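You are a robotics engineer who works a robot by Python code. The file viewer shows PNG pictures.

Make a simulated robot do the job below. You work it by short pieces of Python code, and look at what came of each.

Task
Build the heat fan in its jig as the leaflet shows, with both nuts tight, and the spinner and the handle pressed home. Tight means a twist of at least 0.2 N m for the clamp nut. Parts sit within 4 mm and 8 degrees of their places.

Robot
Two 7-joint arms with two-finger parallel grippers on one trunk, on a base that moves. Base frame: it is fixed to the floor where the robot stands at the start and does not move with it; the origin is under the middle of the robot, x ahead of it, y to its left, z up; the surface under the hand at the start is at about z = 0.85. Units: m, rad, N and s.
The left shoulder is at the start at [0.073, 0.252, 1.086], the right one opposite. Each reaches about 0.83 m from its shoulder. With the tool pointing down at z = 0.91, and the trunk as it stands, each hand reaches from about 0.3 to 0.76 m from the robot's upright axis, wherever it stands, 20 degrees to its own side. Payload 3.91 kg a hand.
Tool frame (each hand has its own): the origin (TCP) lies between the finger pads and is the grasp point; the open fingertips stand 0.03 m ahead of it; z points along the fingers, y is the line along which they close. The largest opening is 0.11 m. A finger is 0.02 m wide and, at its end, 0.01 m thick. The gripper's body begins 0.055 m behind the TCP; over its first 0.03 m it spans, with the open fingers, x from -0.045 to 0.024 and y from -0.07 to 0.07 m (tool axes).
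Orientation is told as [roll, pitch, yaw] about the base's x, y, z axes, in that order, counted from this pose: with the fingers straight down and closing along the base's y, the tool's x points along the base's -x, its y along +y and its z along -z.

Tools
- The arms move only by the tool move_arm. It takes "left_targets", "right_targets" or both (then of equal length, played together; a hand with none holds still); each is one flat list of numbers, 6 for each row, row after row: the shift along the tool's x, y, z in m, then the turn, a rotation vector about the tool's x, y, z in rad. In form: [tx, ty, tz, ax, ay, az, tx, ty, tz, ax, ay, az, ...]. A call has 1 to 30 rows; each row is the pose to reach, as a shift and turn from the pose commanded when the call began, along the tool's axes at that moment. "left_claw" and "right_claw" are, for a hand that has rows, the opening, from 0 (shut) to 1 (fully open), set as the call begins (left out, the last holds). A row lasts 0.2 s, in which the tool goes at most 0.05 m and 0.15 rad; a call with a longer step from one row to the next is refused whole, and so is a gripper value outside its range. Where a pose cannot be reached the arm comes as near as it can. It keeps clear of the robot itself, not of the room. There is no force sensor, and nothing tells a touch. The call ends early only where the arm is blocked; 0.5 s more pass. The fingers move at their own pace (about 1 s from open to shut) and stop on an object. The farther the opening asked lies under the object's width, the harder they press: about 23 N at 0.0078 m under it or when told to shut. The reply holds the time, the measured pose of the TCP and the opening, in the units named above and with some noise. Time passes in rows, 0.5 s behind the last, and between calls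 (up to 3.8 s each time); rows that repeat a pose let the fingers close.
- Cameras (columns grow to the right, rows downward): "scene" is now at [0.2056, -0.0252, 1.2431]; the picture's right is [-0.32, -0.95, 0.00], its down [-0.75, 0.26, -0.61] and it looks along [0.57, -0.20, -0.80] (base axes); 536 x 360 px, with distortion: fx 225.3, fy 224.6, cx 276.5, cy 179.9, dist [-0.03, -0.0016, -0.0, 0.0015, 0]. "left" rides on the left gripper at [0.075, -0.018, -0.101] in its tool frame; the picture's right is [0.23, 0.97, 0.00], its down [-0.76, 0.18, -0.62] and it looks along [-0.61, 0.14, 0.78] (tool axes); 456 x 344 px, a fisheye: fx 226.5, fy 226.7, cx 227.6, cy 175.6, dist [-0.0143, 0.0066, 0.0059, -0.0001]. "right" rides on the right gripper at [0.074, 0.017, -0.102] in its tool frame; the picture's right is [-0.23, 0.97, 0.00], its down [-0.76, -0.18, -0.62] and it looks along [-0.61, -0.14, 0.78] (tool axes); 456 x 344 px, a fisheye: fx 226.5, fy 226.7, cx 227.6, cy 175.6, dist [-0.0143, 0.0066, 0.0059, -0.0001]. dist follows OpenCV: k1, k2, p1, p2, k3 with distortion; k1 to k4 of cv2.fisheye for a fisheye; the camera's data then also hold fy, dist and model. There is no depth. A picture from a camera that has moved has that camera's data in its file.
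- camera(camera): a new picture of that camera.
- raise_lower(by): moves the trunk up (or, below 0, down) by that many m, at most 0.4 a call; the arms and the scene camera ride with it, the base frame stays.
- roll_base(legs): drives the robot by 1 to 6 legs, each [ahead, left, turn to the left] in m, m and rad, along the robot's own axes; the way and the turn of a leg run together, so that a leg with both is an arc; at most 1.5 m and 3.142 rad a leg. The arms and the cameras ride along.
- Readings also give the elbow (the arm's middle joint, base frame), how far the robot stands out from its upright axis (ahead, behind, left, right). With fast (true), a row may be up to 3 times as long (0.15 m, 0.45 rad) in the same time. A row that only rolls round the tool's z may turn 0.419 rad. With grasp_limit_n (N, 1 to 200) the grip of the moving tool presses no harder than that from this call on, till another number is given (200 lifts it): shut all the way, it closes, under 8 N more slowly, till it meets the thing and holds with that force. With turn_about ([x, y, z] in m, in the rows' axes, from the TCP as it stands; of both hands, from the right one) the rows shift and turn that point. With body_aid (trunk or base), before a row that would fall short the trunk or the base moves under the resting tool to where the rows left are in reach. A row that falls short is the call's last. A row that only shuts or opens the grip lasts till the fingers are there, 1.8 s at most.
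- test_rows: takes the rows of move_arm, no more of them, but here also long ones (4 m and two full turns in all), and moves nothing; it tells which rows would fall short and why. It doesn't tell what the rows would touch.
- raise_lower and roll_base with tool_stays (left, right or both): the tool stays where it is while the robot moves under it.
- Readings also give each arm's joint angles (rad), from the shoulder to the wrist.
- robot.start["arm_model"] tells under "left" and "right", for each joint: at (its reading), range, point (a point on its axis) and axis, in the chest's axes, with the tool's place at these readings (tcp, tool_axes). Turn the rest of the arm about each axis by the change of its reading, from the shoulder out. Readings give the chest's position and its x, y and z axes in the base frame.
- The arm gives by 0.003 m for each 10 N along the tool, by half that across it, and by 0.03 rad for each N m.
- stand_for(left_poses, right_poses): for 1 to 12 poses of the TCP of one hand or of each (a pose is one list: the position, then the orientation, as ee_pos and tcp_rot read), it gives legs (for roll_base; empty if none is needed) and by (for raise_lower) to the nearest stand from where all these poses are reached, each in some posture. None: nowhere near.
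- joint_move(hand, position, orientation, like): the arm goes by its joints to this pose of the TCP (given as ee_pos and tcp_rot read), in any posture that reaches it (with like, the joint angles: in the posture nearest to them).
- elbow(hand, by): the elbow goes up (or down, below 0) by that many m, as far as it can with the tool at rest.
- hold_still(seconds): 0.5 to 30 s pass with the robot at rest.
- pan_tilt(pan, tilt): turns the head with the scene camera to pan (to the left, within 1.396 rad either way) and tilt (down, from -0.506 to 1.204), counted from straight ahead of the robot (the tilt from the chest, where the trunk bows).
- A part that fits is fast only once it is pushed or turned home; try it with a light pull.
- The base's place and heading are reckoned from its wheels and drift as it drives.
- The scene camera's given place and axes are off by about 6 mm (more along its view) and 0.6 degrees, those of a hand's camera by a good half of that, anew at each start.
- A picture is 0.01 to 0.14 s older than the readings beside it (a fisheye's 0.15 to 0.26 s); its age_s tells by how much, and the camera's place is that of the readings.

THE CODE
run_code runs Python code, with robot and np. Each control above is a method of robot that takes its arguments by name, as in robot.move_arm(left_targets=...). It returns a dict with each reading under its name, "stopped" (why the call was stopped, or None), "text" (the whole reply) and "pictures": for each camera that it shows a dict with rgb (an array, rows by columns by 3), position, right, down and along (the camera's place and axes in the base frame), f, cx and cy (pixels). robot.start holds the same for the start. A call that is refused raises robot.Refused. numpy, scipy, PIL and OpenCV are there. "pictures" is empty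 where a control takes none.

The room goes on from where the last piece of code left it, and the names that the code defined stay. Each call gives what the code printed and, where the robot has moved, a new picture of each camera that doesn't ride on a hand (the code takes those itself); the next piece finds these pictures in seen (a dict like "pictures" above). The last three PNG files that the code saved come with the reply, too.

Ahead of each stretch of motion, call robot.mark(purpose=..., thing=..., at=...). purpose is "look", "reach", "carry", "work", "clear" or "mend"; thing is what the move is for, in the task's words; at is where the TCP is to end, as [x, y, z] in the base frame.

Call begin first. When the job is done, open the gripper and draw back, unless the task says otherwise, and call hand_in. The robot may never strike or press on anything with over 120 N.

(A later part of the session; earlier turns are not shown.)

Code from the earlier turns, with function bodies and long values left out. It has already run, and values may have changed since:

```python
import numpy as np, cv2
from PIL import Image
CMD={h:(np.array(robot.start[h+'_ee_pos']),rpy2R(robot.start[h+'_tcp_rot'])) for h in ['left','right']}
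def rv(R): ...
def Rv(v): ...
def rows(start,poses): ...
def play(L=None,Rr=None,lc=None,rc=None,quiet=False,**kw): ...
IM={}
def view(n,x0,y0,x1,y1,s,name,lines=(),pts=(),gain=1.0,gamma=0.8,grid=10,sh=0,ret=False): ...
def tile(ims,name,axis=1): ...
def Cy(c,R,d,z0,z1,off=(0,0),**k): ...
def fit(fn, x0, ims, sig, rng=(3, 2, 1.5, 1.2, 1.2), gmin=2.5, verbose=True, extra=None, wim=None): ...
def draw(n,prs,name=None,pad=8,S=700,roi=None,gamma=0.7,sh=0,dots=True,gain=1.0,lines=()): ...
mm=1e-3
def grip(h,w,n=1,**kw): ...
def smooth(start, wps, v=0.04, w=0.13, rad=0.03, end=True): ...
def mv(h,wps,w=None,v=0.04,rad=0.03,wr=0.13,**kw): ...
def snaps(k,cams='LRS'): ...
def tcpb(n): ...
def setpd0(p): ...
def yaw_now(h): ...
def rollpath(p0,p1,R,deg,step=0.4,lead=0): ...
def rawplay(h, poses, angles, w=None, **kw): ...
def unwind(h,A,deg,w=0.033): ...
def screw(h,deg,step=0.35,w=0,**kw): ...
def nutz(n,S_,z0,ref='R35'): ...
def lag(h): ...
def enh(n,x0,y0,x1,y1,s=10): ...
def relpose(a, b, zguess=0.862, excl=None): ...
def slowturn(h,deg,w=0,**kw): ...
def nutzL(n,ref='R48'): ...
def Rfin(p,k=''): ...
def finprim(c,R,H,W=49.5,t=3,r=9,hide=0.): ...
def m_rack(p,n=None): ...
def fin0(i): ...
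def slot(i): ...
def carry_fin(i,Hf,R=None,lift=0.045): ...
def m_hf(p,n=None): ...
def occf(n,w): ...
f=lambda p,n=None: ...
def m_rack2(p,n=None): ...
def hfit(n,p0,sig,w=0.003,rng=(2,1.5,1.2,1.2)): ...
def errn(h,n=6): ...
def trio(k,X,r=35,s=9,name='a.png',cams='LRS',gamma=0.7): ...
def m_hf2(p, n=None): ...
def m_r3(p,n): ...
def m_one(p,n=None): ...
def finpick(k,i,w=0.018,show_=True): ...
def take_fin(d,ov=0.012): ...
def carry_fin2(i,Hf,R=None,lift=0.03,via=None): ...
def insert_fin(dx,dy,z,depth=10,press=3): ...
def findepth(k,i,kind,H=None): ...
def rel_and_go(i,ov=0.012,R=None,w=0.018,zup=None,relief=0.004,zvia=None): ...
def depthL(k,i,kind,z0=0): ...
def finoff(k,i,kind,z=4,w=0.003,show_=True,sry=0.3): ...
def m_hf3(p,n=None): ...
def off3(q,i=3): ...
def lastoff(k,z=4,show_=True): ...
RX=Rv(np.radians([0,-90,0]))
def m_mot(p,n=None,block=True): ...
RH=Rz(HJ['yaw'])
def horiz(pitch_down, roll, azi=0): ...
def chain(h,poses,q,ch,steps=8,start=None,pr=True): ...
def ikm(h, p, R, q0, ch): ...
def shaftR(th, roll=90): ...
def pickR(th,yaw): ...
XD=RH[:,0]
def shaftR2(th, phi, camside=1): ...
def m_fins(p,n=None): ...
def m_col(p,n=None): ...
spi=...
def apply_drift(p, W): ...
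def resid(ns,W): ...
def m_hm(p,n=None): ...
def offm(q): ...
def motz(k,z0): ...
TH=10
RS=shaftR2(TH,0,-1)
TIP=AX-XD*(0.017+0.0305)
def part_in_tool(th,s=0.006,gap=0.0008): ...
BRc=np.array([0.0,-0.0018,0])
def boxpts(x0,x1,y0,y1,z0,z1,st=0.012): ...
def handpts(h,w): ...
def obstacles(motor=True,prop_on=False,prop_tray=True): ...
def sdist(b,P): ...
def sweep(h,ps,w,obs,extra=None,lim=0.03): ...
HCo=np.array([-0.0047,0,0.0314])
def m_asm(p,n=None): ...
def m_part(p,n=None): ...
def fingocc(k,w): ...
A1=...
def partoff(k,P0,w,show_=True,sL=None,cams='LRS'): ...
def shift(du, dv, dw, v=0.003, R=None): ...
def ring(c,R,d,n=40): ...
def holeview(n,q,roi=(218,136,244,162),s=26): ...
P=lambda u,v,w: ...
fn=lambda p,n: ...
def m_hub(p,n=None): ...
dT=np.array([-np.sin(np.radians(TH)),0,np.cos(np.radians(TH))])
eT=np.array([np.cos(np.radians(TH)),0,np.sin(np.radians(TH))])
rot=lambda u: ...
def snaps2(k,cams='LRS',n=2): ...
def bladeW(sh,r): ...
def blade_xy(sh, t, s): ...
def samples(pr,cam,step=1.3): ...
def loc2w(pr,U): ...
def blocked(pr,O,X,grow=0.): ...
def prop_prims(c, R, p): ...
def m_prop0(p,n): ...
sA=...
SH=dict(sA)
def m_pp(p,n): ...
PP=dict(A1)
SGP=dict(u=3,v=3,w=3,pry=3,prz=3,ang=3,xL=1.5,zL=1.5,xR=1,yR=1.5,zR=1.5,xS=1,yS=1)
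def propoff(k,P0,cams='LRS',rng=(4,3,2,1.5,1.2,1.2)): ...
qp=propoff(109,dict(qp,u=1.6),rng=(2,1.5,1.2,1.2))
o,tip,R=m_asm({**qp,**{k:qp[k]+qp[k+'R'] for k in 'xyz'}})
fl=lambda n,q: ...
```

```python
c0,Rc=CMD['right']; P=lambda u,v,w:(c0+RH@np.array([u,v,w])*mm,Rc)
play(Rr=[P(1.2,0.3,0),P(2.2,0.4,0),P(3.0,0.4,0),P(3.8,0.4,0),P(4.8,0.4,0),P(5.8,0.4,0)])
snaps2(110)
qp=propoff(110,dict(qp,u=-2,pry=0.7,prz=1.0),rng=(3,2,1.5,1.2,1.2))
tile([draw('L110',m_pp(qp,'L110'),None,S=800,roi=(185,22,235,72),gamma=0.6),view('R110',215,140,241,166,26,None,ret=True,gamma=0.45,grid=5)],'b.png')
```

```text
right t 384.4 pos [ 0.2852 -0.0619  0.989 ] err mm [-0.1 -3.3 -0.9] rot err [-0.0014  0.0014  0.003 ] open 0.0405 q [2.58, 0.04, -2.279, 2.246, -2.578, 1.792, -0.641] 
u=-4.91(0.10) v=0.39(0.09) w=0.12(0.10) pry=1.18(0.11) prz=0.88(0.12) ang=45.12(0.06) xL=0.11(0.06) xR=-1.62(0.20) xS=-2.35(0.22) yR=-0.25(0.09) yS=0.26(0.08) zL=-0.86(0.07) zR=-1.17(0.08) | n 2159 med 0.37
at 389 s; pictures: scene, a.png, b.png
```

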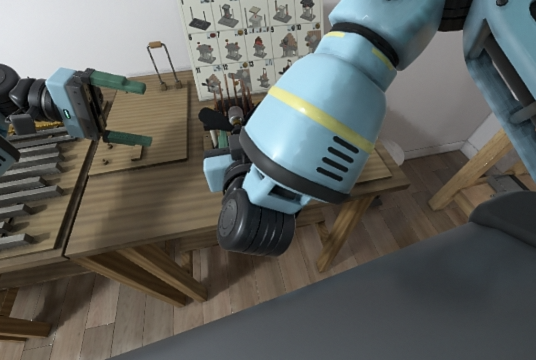

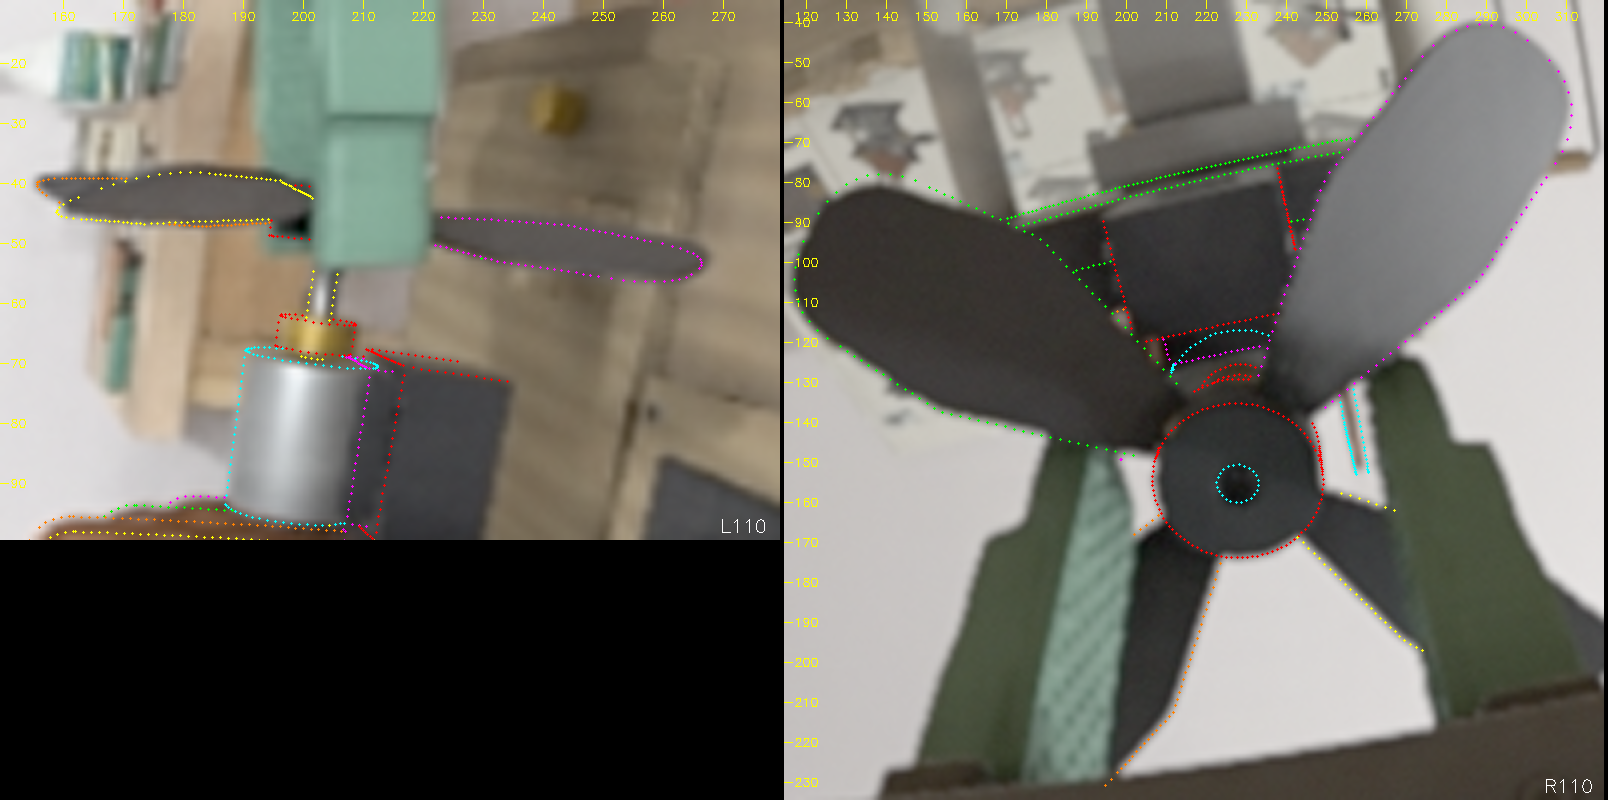

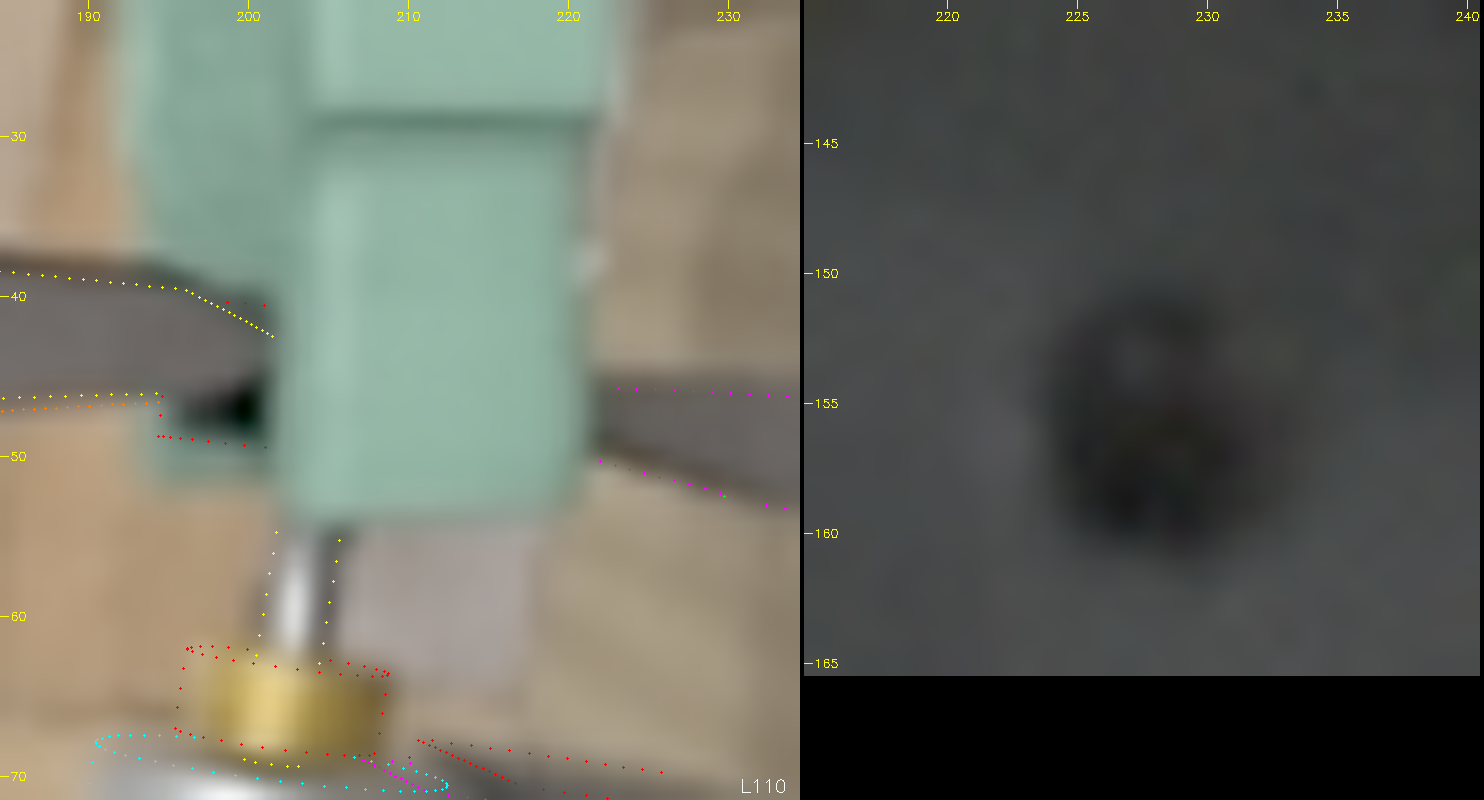

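```python
c0,Rc=CMD['right']; P=lambda u,v,w:(c0+RH@np.array([u,v,w])*mm,Rc)
mv('right',[P(15,-0.1,-0.1)+(0.006,),P(21.8,-0.1,-0.1)+(0.003,)],rad=0.002)
snaps2(111)
qp=propoff(111,dict(qp,u=-24,cu=30.4),rng=(3,2,1.5,1.2,1.2))
tile([draw('L111',m_pp(qp,'L111'),None,S=800,roi=(180,35,235,90),gamma=0.6,dots=False),view('R111',200,125,256,181,14,None,ret=True,gamma=0.45,grid=5)],'b.png')
```

```text
right t 392.0 pos [ 0.3037 -0.0629  0.9912] err mm [-3.3 -1.8  1.4] rot err [-0.0028 -0.0004  0.0001] open 0.0405 q [2.583, 0.056, -2.299, 2.199, -2.601, 1.737, -0.665] 
u=-22.43(0.11) v=0.57(0.07) w=1.32(0.10) pry=1.78(0.10) prz=0.07(0.12) ang=44.75(0.06) xL=-0.25(0.06) xR=-0.55(0.21) xS=-1.70(0.25) yR=-0.36(0.07) yS=0.35(0.08) zL=0.14(0.07) zR=-0.93(0.07) | n 2035 med 0.37
at 396 s; pictures: scene, a.png, b.png
```

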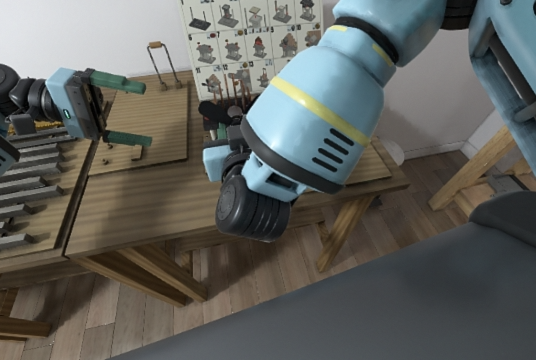

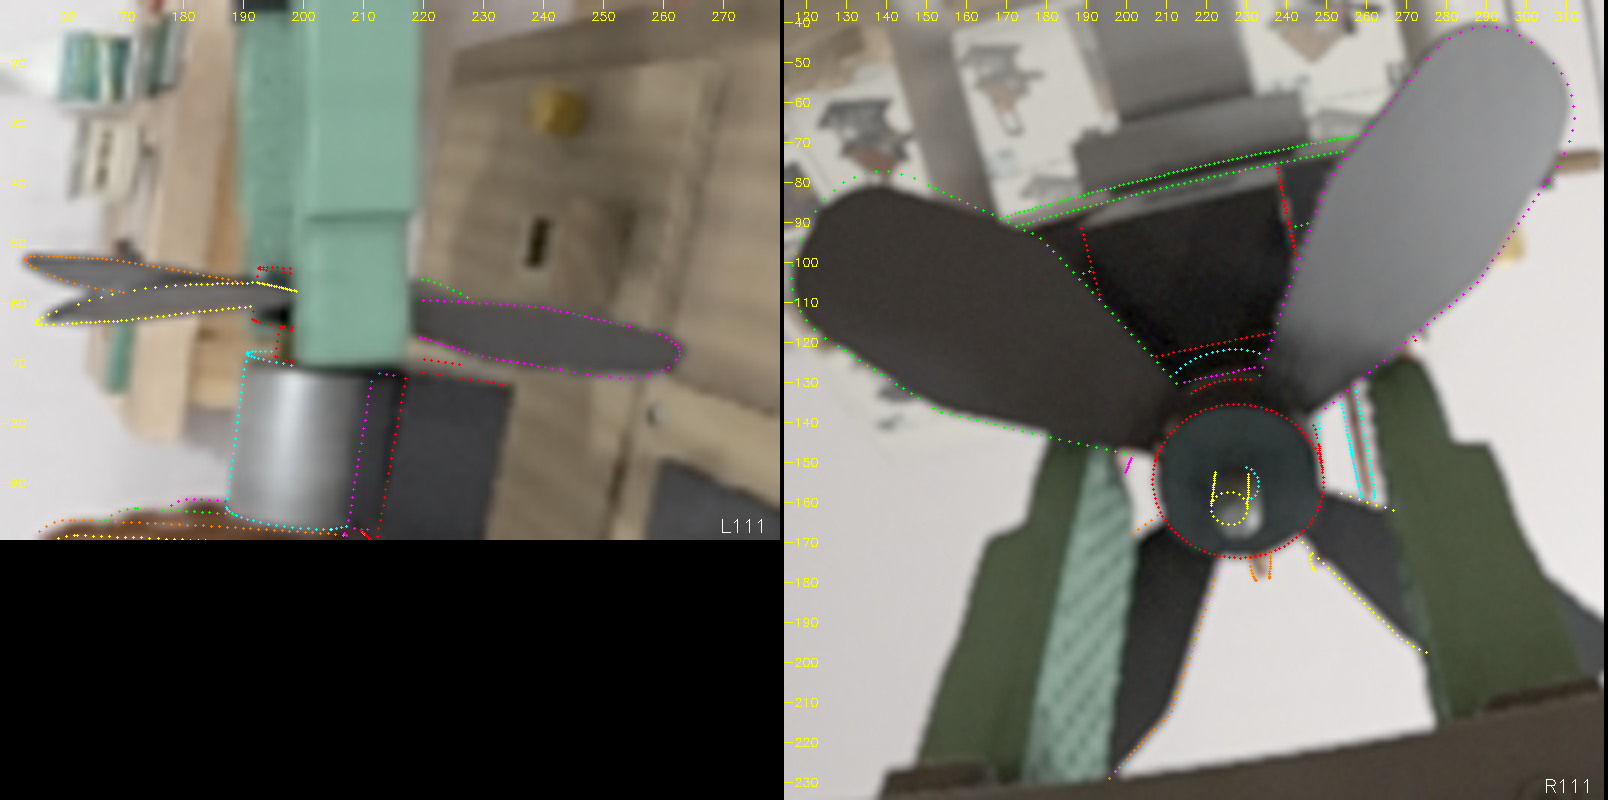

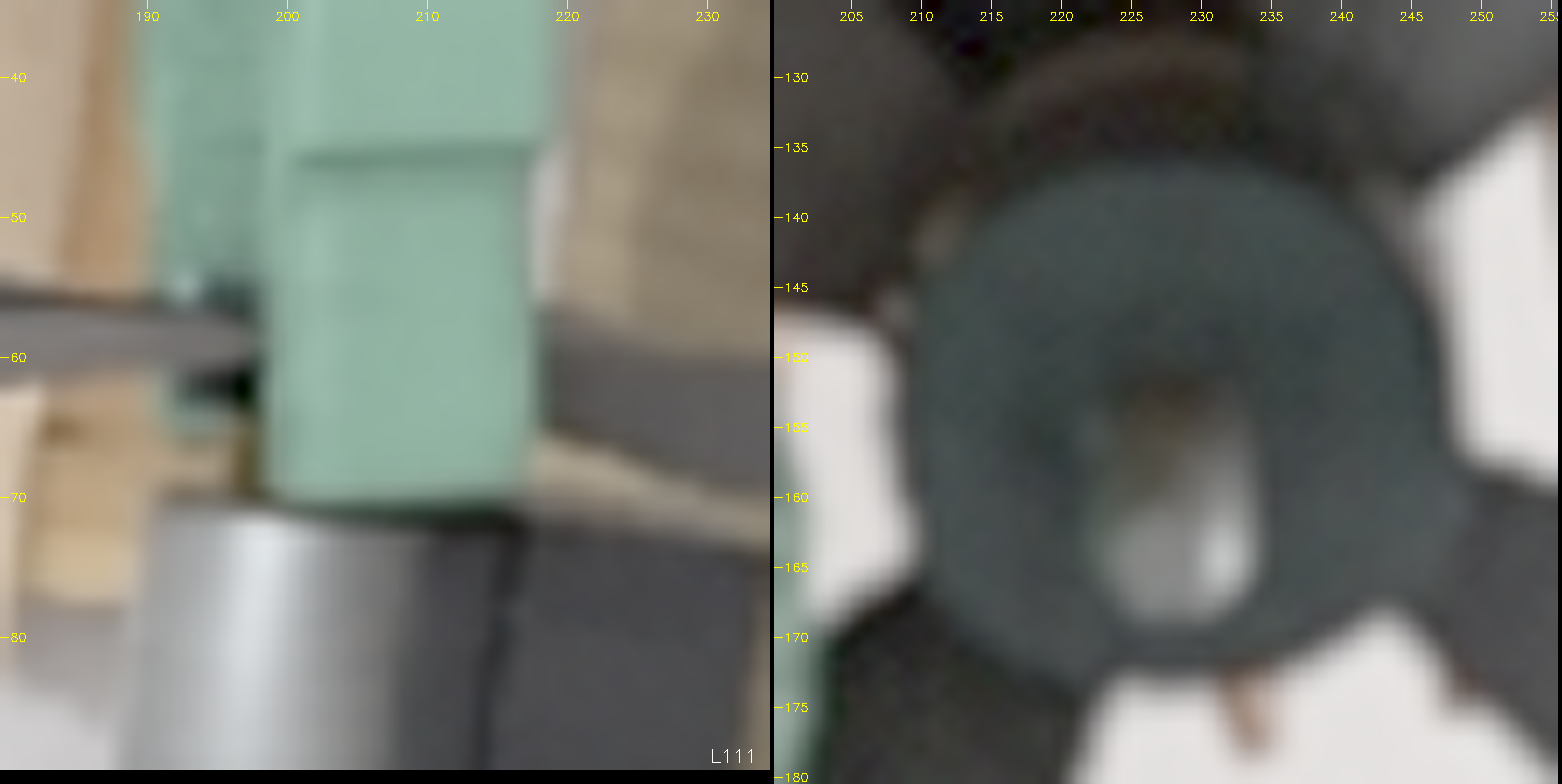

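```python
RSP=pickR(-TH,-96); HS=part_in_tool(TH,s=0.009,gap=0.002); SP=np.array([0.2297,-0.2458,0.861]); gs=SP-RSP@HS
c0,Rc=CMD['right']; rot=lambda u:Rc@Rv(rv(Rc.T@RSP)*u)
ps0=[(c0-XD*0.001,Rc)]*4
ps1=smooth(ps0[-1],[(c0-XD*0.042,Rc,0.02),(c0-XD*0.05+[0,-0.012,0],Rc,0.02)],rad=0.008)
wps=[(c0-XD*0.058+[0,-0.08,0.0],rot(0.2)),(gs+[0.005,0.03,0.085],rot(0.8)),(gs+[0,0,0.05],RSP),(gs-BRc+[0,0,0.024],RSP,0.015)]
ps2=smooth(ps1[-1],wps,rad=0.025)
ob=obstacles(prop_tray=False,prop_on=True)
sweep('right',ps2,0.062,ob,lim=0.04)
r=robot.test_rows(right_targets=rows(CMD['right'],(ps1[2::2]+ps2+[(gs,RSP)])[:30])); print(len(ps1),len(ps2),r['text'])
```

```text
21 rows; fingers-propon 12 mm (row 6), fingers-shaft 13 mm (row 2), fingers-block 19 mm (row 20), fingers-table 26 mm (row 20), body-propon 34 mm (row 12), cam-propon 34 mm (row 17)
5 21 every row is in reach
at 399 s; pictures: scene
```

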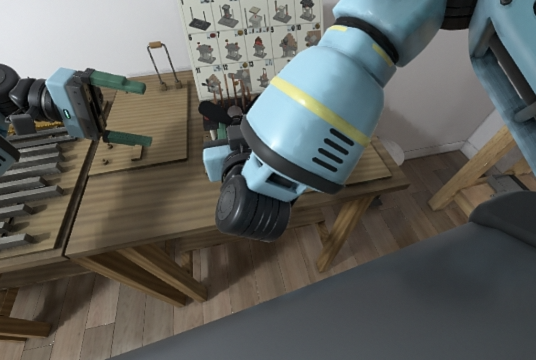

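```python
ps1=smooth(ps0[-1],[(c0-XD*0.048,Rc,0.02),(c0-XD*0.058+[0,-0.012,0],Rc,0.02)],rad=0.008)
wps=[(c0-XD*0.066+[0,-0.08,0.0],rot(0.2)),(gs+[0.0,0.03,0.085],rot(0.8)),(gs+[0,0,0.05],RSP),(gs-BRc+[0,0,0.024],RSP,0.015)]
ps2=smooth(ps1[-1],wps,rad=0.025)
sweep('right',ps2,0.04,ob,lim=0.04)
r=robot.test_rows(right_targets=rows(CMD['right'],(ps1[2::2]+ps2)[:30])); print(r['text'])
if r['text'].startswith('every'):
    robot.mark(purpose='clear',thing='propeller',at=[float(v) for v in ps1[-1][0]])
    play(Rr=ps0+ps1,rc=0.058/0.11,quiet=True)
    robot.mark(purpose='reach',thing='spinner',at=[float(v) for v in gs])
    play(Rr=ps2,rc=0.032/0.11)
    snaps(112)
    n='R112'; t,R=tcpb(n)
    fn=lambda p,n_:m_col(p)+fingocc(112,0.034)
    qs=fit(fn,spi,[n],dict(x=3,y=3,D=1),rng=(3,2,1.5,1.2))
    print('needed move mm',(np.array([qs['x'],qs['y'],861])*mm-(t+R@HS))*1e3,np.degrees(rv(R@RSP.T)))
    tile([draw(n,fn(qs,n),None,S=600,roi=(190,95,270,175)),view('L112',145,25,270,100,7,None,ret=True,gamma=0.7)],'a.png')
```

```text
21 rows; fingers-block 19 mm (row 20), fingers-shaft 22 mm (row 1), fingers-propon 25 mm (row 5), fingers-table 26 mm (row 20), cam-propon 34 mm (row 20), body-propon 38 mm (row 12)
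every row is in reach
right t 407.7 pos [ 0.2305 -0.2517  0.9193] err mm [ 1.3 -3.4  1. ] rot err [ 0.001   0.0048 -0.0006] open 0.0325 q [2.368, 1.052, -1.913, 2.107, -1.414, 1.265, -0.457] 
x=228.59(0.11) y=-247.34(0.11) D=19.36(0.17) | n 105 med 0.29
needed move mm [ -1.2155  -0.9276 -24.3671] [ 0.0821  0.3278 -0.0171]
at 408 s; pictures: scene, a.png
```

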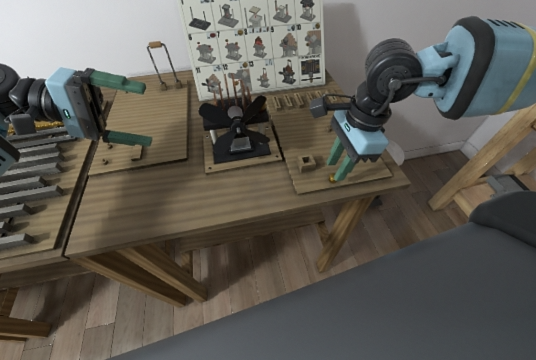

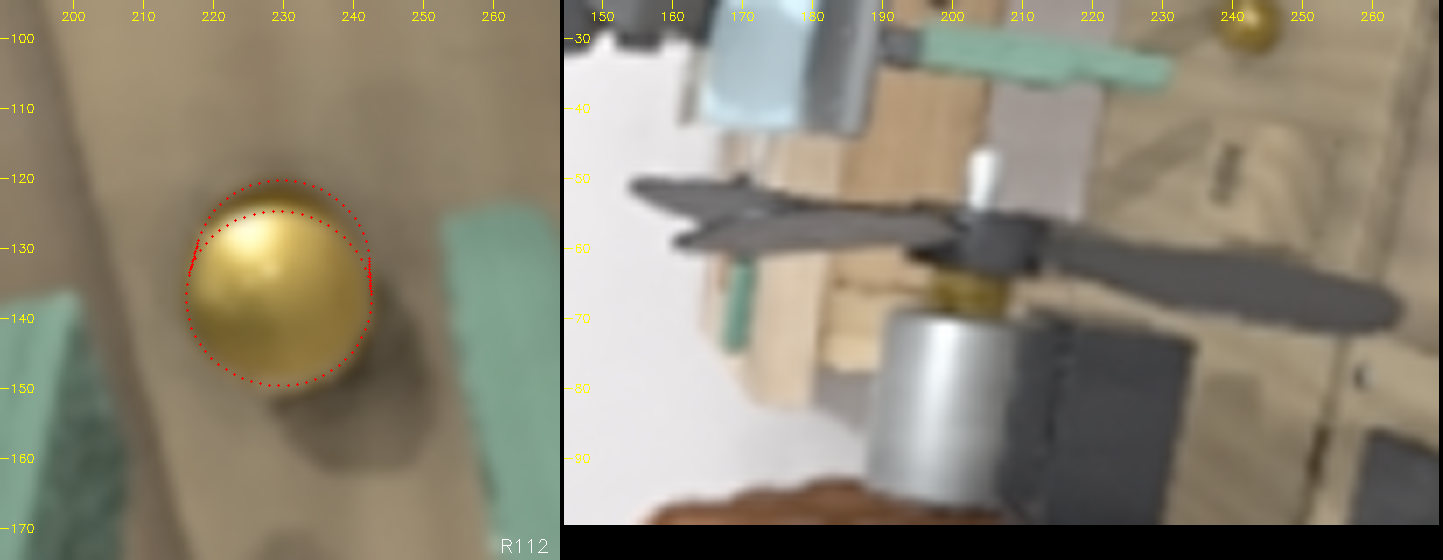

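```python
c0,Rc=CMD['right']
g=c0+[-0.0011,-0.0007,-0.0244]
mv('right',[(g+[0,0,0.008],Rc,0.012),(g,Rc,0.006)],rad=0.003)
grip('right',0.0,1)
snaps(113)
n='R113'; t,R=tcpb(n)
fn=lambda p,n_:m_col(p)+fingocc(113,0.020)
qs=fit(fn,qs,[n],dict(x=3,y=3),rng=(2,1.5,1.2))
Hs=R.T@(np.array([qs['x'],qs['y'],861])*mm-t); print('spinner underside in tool',Hs*1e3,'axis',R.T@[0,0,-1])
tile([draw(n,fn(qs,n),None,S=700,roi=(190,105,270,185)),view('L113',215,10,260,50,16,None,ret=True,gamma=0.7)],'a.png')
```

```text
right t 408.8 pos [ 0.2277 -0.2502  0.8946] err mm [-0.4 -1.2  0.7] rot err [0.0004 0.0089 0.0011] open 0.0325 q [2.327, 1.045, -1.951, 2.107, -1.466, 1.211, -0.454] 
right t 409.4 pos [ 0.2277 -0.2501  0.8949] err mm [-0.4 -1.1  1. ] rot err [ 0.0009  0.0039 -0.0028] open 0.0193 q [2.328, 1.045, -1.951, 2.107, -1.466, 1.211, -0.454] 
x=228.78(0.11) y=-247.25(0.11) | n 67 med 0.42
spinner underside in tool [-3.043   0.7365 33.3041] axis [-0.1736  0.0044  0.9848]
at 409 s; pictures: scene, a.png
```

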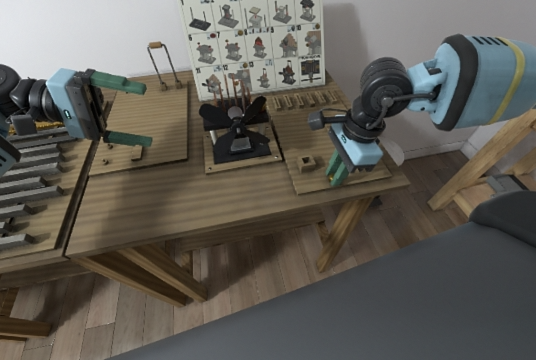

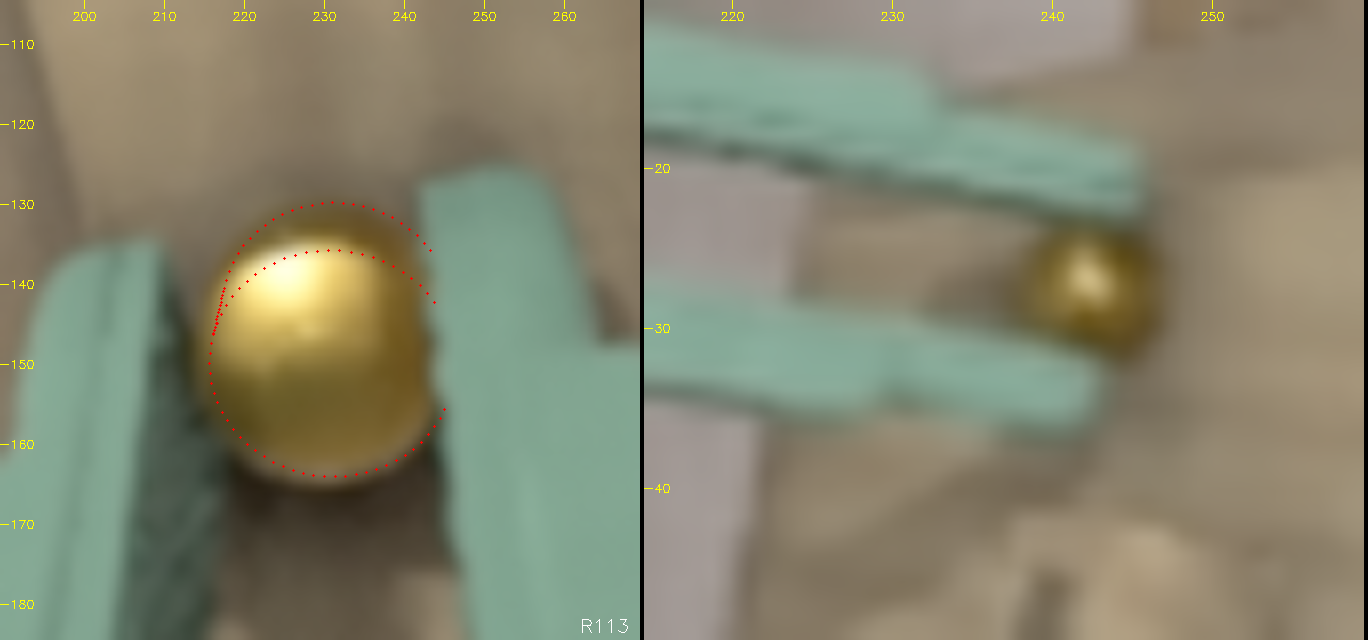

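```python
Hs=np.array([-0.0030,0,0.0333])
BRS=RH@np.array([0.0,-0.0022,0.0008])
ts=TIP-XD*0.006-RS@Hs-BRS
c0,Rc=CMD['right']; rot=lambda u:Rc@Rv(rv(Rc.T@RS)*u)
wps=[(c0+[0,0,0.03],Rc,0.015),(c0+[0.0,0.02,0.10],rot(0.2)),(ts-XD*0.024+[0,-0.075,0.002],rot(0.82)),(ts-XD*0.014,RS,0.02),(ts,RS,0.008)]
ps=smooth(CMD['right'],wps,rad=0.025)
sp=np.array([Hs-dT*z+0.01*(eT*np.cos(a)+np.array([0,1,0])*np.sin(a)) for z in (0,0.013) for a in np.arange(0,6.28,0.5)])
sweep('right',ps[3:],0.020,ob,extra=sp,lim=0.04)
r=robot.test_rows(right_targets=rows(CMD['right'],ps[:30])); print(r['text'])
if r['text'].startswith('every'):
    robot.mark(purpose='carry',thing='spinner',at=[float(v) for v in TIP+XD*0.012-RS@Hs])
    play(Rr=ps)
    snaps(114)
    trio(114,TIP,r=35,s=9,name='b.png',gamma=0.6);
```

```text
20 rows; part-shaft 7 mm (row 19), fingers-shaft 10 mm (row 19), part-propon 16 mm (row 19), fingers-propon 18 mm (row 19), part-boss 34 mm (row 19), part-motor 36 mm (row 19), fingers-motor 39 mm (row 19), fingers-boss 39 mm (row 19)
every row is in reach
right t 414.4 pos [ 0.2668 -0.0601  0.9896] err mm [ 0.4 -2.1 -0.1] rot err [ 0.0012  0.0011 -0.0003] open 0.0192 q [2.597, -0.016, -2.293, 2.286, -2.527, 1.824, -0.56]
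at 414 s; pictures: scene, b.png
```

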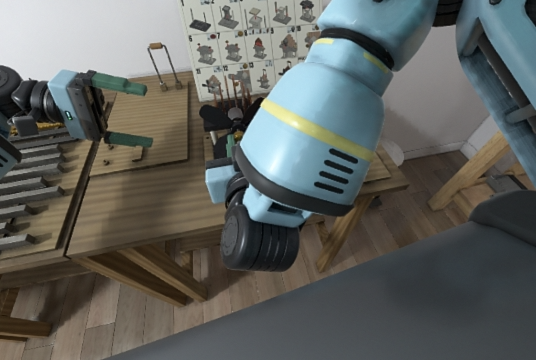

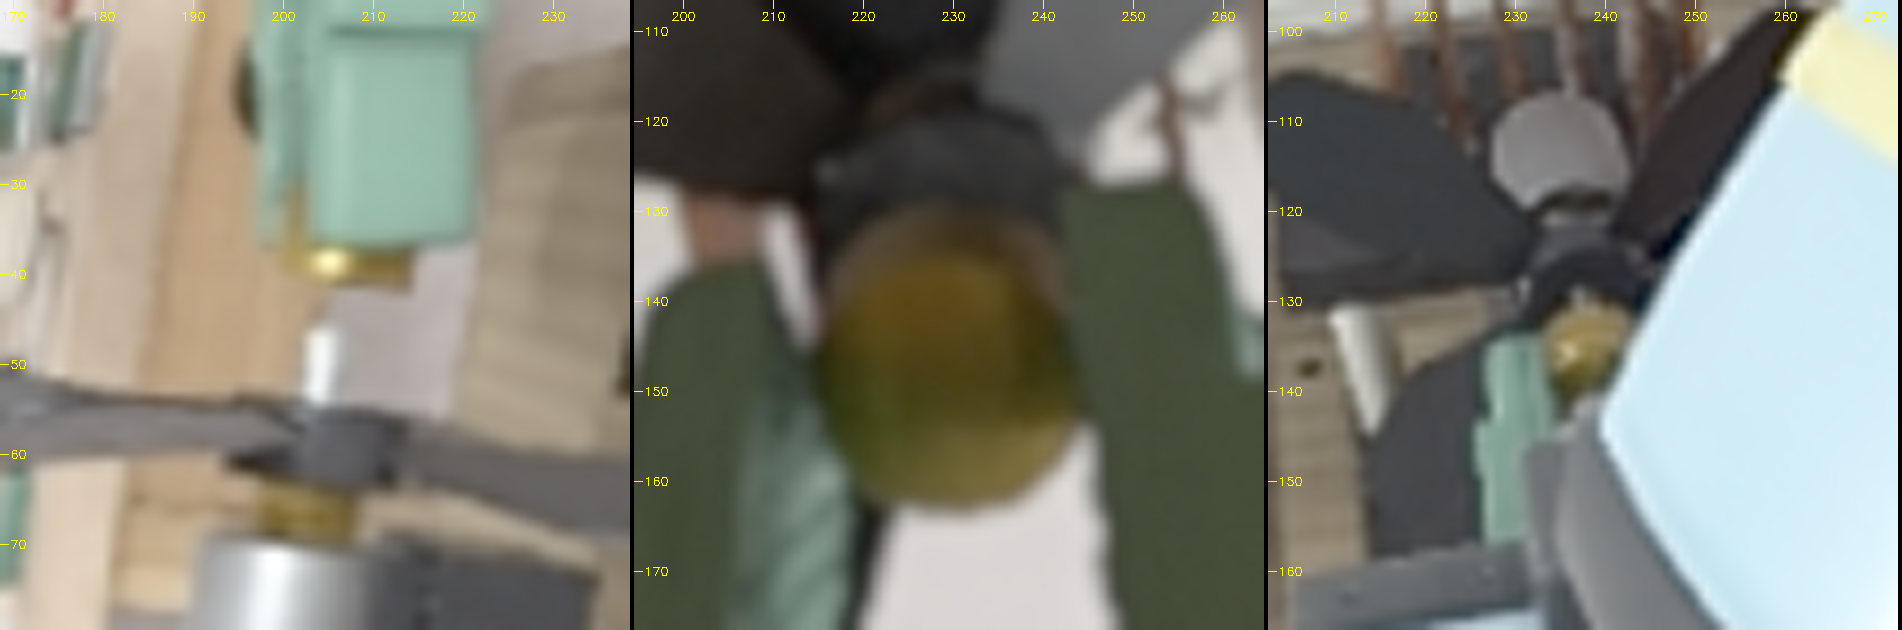

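```python
def m_sp(p,n):
    q=dict(p); c=n[0]
    for k in 'xyz': q[k]=p[k]+p[k+c]
    o,tip,R=m_asm(q)
    Ra=R@Rv(np.radians([0,p['pry'],p['prz']]))@RX
    cin=tip+R@np.array([p['hu'],p['hv'],p['hw']])*mm
    pa=prop_prims(cin+Ra[:,2]*10*mm,Ra,dict(SH,ang=p['ang'],hh=10,bz=5)) if p.get('prop',1) else []
    if pa: pa=[pa[0]]+pa[2:]
    colr=[Cy(tip+R[:,0]*0.030,R@RX,0.016,0,0.0075)] if p.get('prop',1) else []
    Rs=R@Rv(np.radians([0,p['sry'],p['srz']]))@RX
    sp=[Cy(tip+R@np.array([-p['u'],p['v'],p['w']])*mm,Rs,p['sD']*mm,0,p['sh']*mm,w=2)]
    k=int(n[1:])
    return sp+pa+colr+o+(fingocc(k,IM['R%d'%k]['open']+0.001) if p.get('fing',1) else [])
PS=dict(PP); PS.update(u=6,v=0,w=0,hu=22.4,hv=0,hw=-0.4,sD=20,sh=12,sry=0,srz=0,pry=0,prz=0,ang=47)
def viaHand(k,H,q):
    qq={**q,**{a:q[a]+q[a+'R'] for a in 'xyz'}}; o,tip,R=m_asm(qq); t,Rt=tcpb('R%d'%k)
    return np.round(R.T@(t+Rt@H-tip)*1e3,2)
for k,u0 in ((101,2.6),(102,0.2),(103,-3.6)):
    q=fit(m_sp,dict(PS,prop=0,sD=16,sh=6,u=u0,v=-0.5,w=-0.3),['L%d'%k,'R%d'%k],dict(u=2,v=2,w=2,xL=1.5,zL=1.5,xR=1,yR=1.5,zR=1.5),rng=(2,1.5,1.2,1.2))
    print(k,'via hand',viaHand(k,HCo,q))
SGS=dict(u=3,v=3,w=3,sh=2,pry=2,prz=2,ang=5,hu=1,xL=1.5,zL=1.5,xR=1,yR=1.5,zR=1.5,xS=1,yS=1)
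def spinoff(k,P0,rng=(4,3,2,1.5,1.2,1.2)):
    q=fit(m_sp,P0,[c+str(k) for c in 'LRS'],SGS,rng=rng); print('via hand',viaHand(k,Hs,q))
    tile([draw('L%d'%k,m_sp(q,'L%d'%k),None,S=640,roi=(182,22,232,76)),draw('R%d'%k,m_sp(q,'R%d'%k),None,S=640,roi=(195,100,265,175),gamma=0.5),draw('S%d'%k,m_sp(q,'S%d'%k),None,S=600,roi=(220,105,256,145))],'a.png'); return q
qsp=spinoff(114,PS)
```

```text
u=2.65(0.13) v=-0.79(0.09) w=-0.84(0.13) xL=0.05(0.06) xR=1.10(0.30) yR=0.06(0.07) zL=0.14(0.07) zR=-0.61(0.06) | n 1420 med 0.37
101 via hand [-2.32 -0.97 -0.6 ]
u=0.09(0.14) v=-1.78(0.09) w=0.40(0.14) xL=0.02(0.06) xR=1.87(0.30) yR=0.71(0.07) zL=0.08(0.07) zR=-1.04(0.06) | n 1412 med 0.39
102 via hand [-1.01  0.05 -0.59]
u=-3.72(0.15) v=1.18(0.09) w=1.31(0.13) xL=0.04(0.06) xR=0.94(0.28) yR=-1.75(0.06) zL=0.01(0.07) zR=-0.77(0.05) | n 1480 med 0.36
103 via hand [2.19 1.34 0.71]
u=6.76(0.11) v=-0.53(0.07) w=-0.03(0.09) pry=-0.41(0.10) prz=1.14(0.10) ang=46.67(0.06) xL=0.22(0.06) xR=1.12(0.21) xS=-0.96(0.18) yR=-0.11(0.06) yS=0.10(0.08) zL=-0.67(0.07) zR=-1.34(0.07) hu=20.59(0.08) sh=11.53(0.22) | n 2241 med 0.34
via hand [-6.1   0.13  0.49]
at 414 s; pictures: a.png
```

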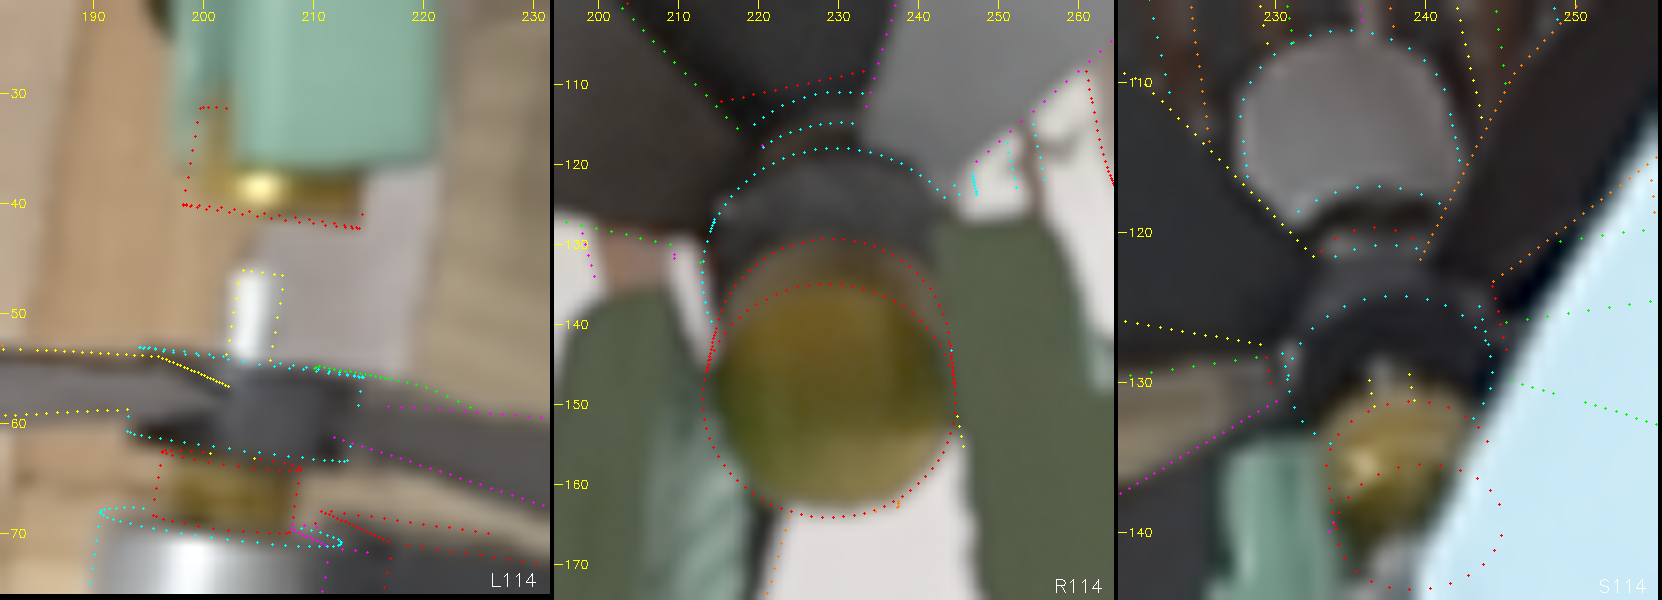

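```python
shift(5.3,0.7,0.1)
snaps(115)
qsp=spinoff(115,dict(qsp,u=1.4),rng=(2,1.5,1.2,1.2))
```

```text
right t 415.1 pos [ 0.2724 -0.0594  0.9892] err mm [ 0.6 -1.5 -0.6] rot err [ 0.001   0.0012 -0.0002] open 0.0192 q [2.599, -0.012, -2.299, 2.272, -2.534, 1.808, -0.569] 
u=2.51(0.10) v=0.75(0.08) w=0.02(0.09) pry=-0.54(0.10) prz=1.06(0.10) ang=46.68(0.06) xL=0.24(0.06) xR=1.54(0.21) xS=-0.63(0.18) yR=-0.68(0.06) yS=0.02(0.08) zL=-0.82(0.07) zR=-1.43(0.07) hu=20.57(0.08) sh=11.67(0.21) | n 2227 med 0.35
via hand [-2.04  1.14  0.58]
at 415 s; pictures: scene, a.png
```

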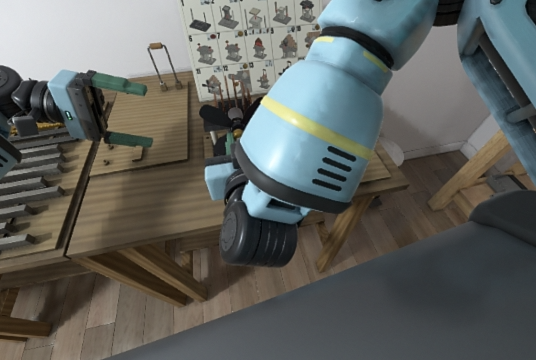

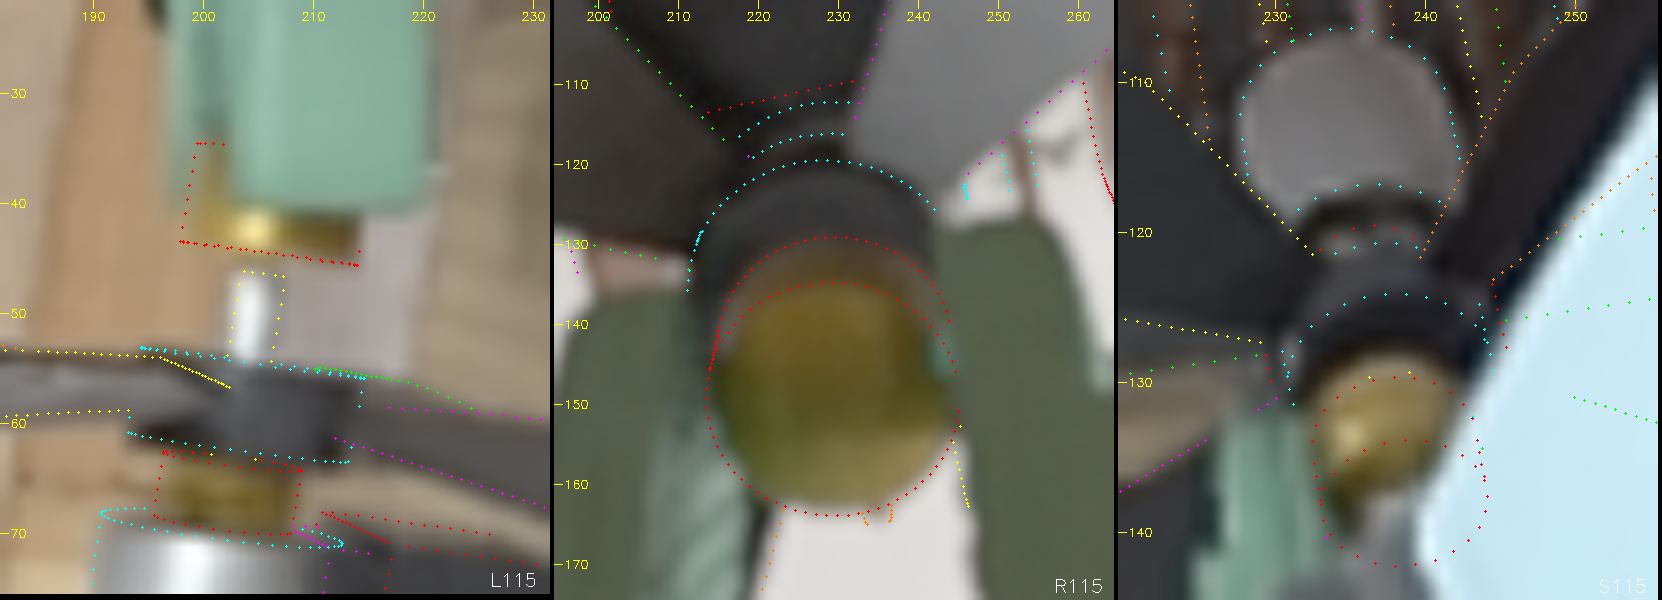

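```python
c0,Rc=CMD['right']; P=lambda u,v,w:(c0+RH@np.array([u,v,w])*mm,Rc)
play(Rr=[P(1.0,-0.35,0),P(1.8,-0.4,0),P(2.5,-0.4,0),P(3.2,-0.4,0),P(4.1,-0.4,0),P(5.0,-0.4,0)])
snaps(116)
qsp=spinoff(116,dict(qsp,u=-1,v=0.3),rng=(3,2,1.5,1.2,1.2))
```

```text
right t 416.6 pos [ 0.2728 -0.0598  0.9918] err mm [-3.9 -0.9  2. ] rot err [ 0.0005 -0.0018  0.0028] open 0.0192 q [2.601, -0.007, -2.302, 2.271, -2.538, 1.801, -0.572] 
u=-0.37(0.12) v=0.70(0.09) w=0.65(0.10) pry=0.67(0.10) prz=1.02(0.10) ang=46.69(0.06) xL=0.97(0.06) xR=-0.13(0.23) xS=0.40(0.19) yR=-0.87(0.06) yS=-0.29(0.08) zL=-0.74(0.06) zR=-0.52(0.08) hu=21.29(0.08) sh=2.64(0.33) | n 2191 med 0.38
via hand [0.78 1.06 1.39]
at 417 s; pictures: scene, a.png
```

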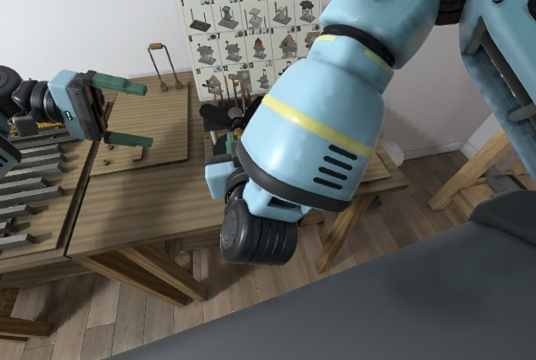

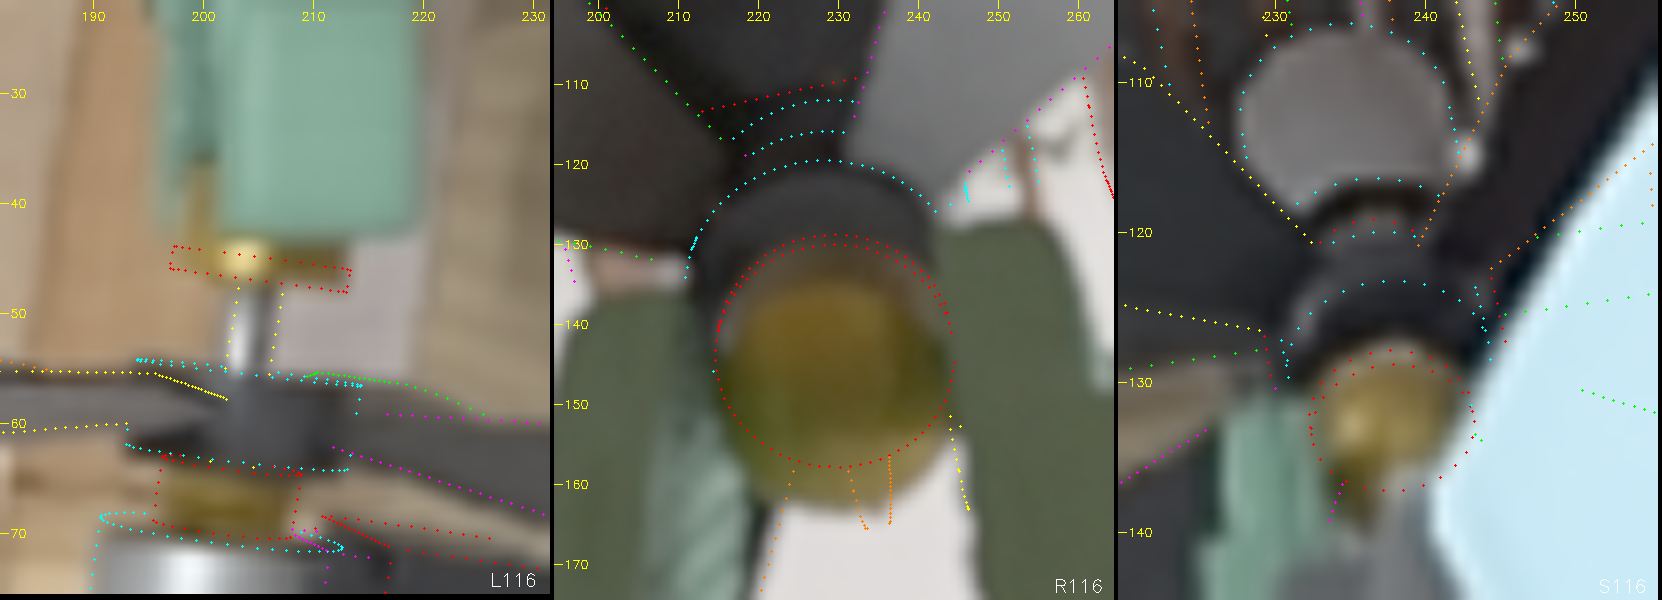

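```python
SGS['sh']=0
qsp=spinoff(116,dict(qsp,sh=11.6,u=0),rng=(2,1.5,1.2,1.2))
for k in (114,115,116):
    a=view('L%d'%k,192,36,220,62,24,None,ret=True,gamma=0.8,grid=5); globals()['im%d'%k]=a
tile([im115,im116],'b.png')
```

```text
u=-0.34(0.11) v=0.55(0.07) w=0.85(0.08) pry=0.72(0.10) prz=0.66(0.11) ang=46.62(0.07) xL=0.98(0.06) xR=-0.15(0.21) xS=-0.03(0.18) yR=-0.92(0.06) yS=-0.22(0.08) zL=-0.78(0.06) zR=-0.44(0.07) hu=21.44(0.08) | n 2237 med 0.38
via hand [0.8  1.11 1.32]
at 417 s; pictures: a.png, b.png
```

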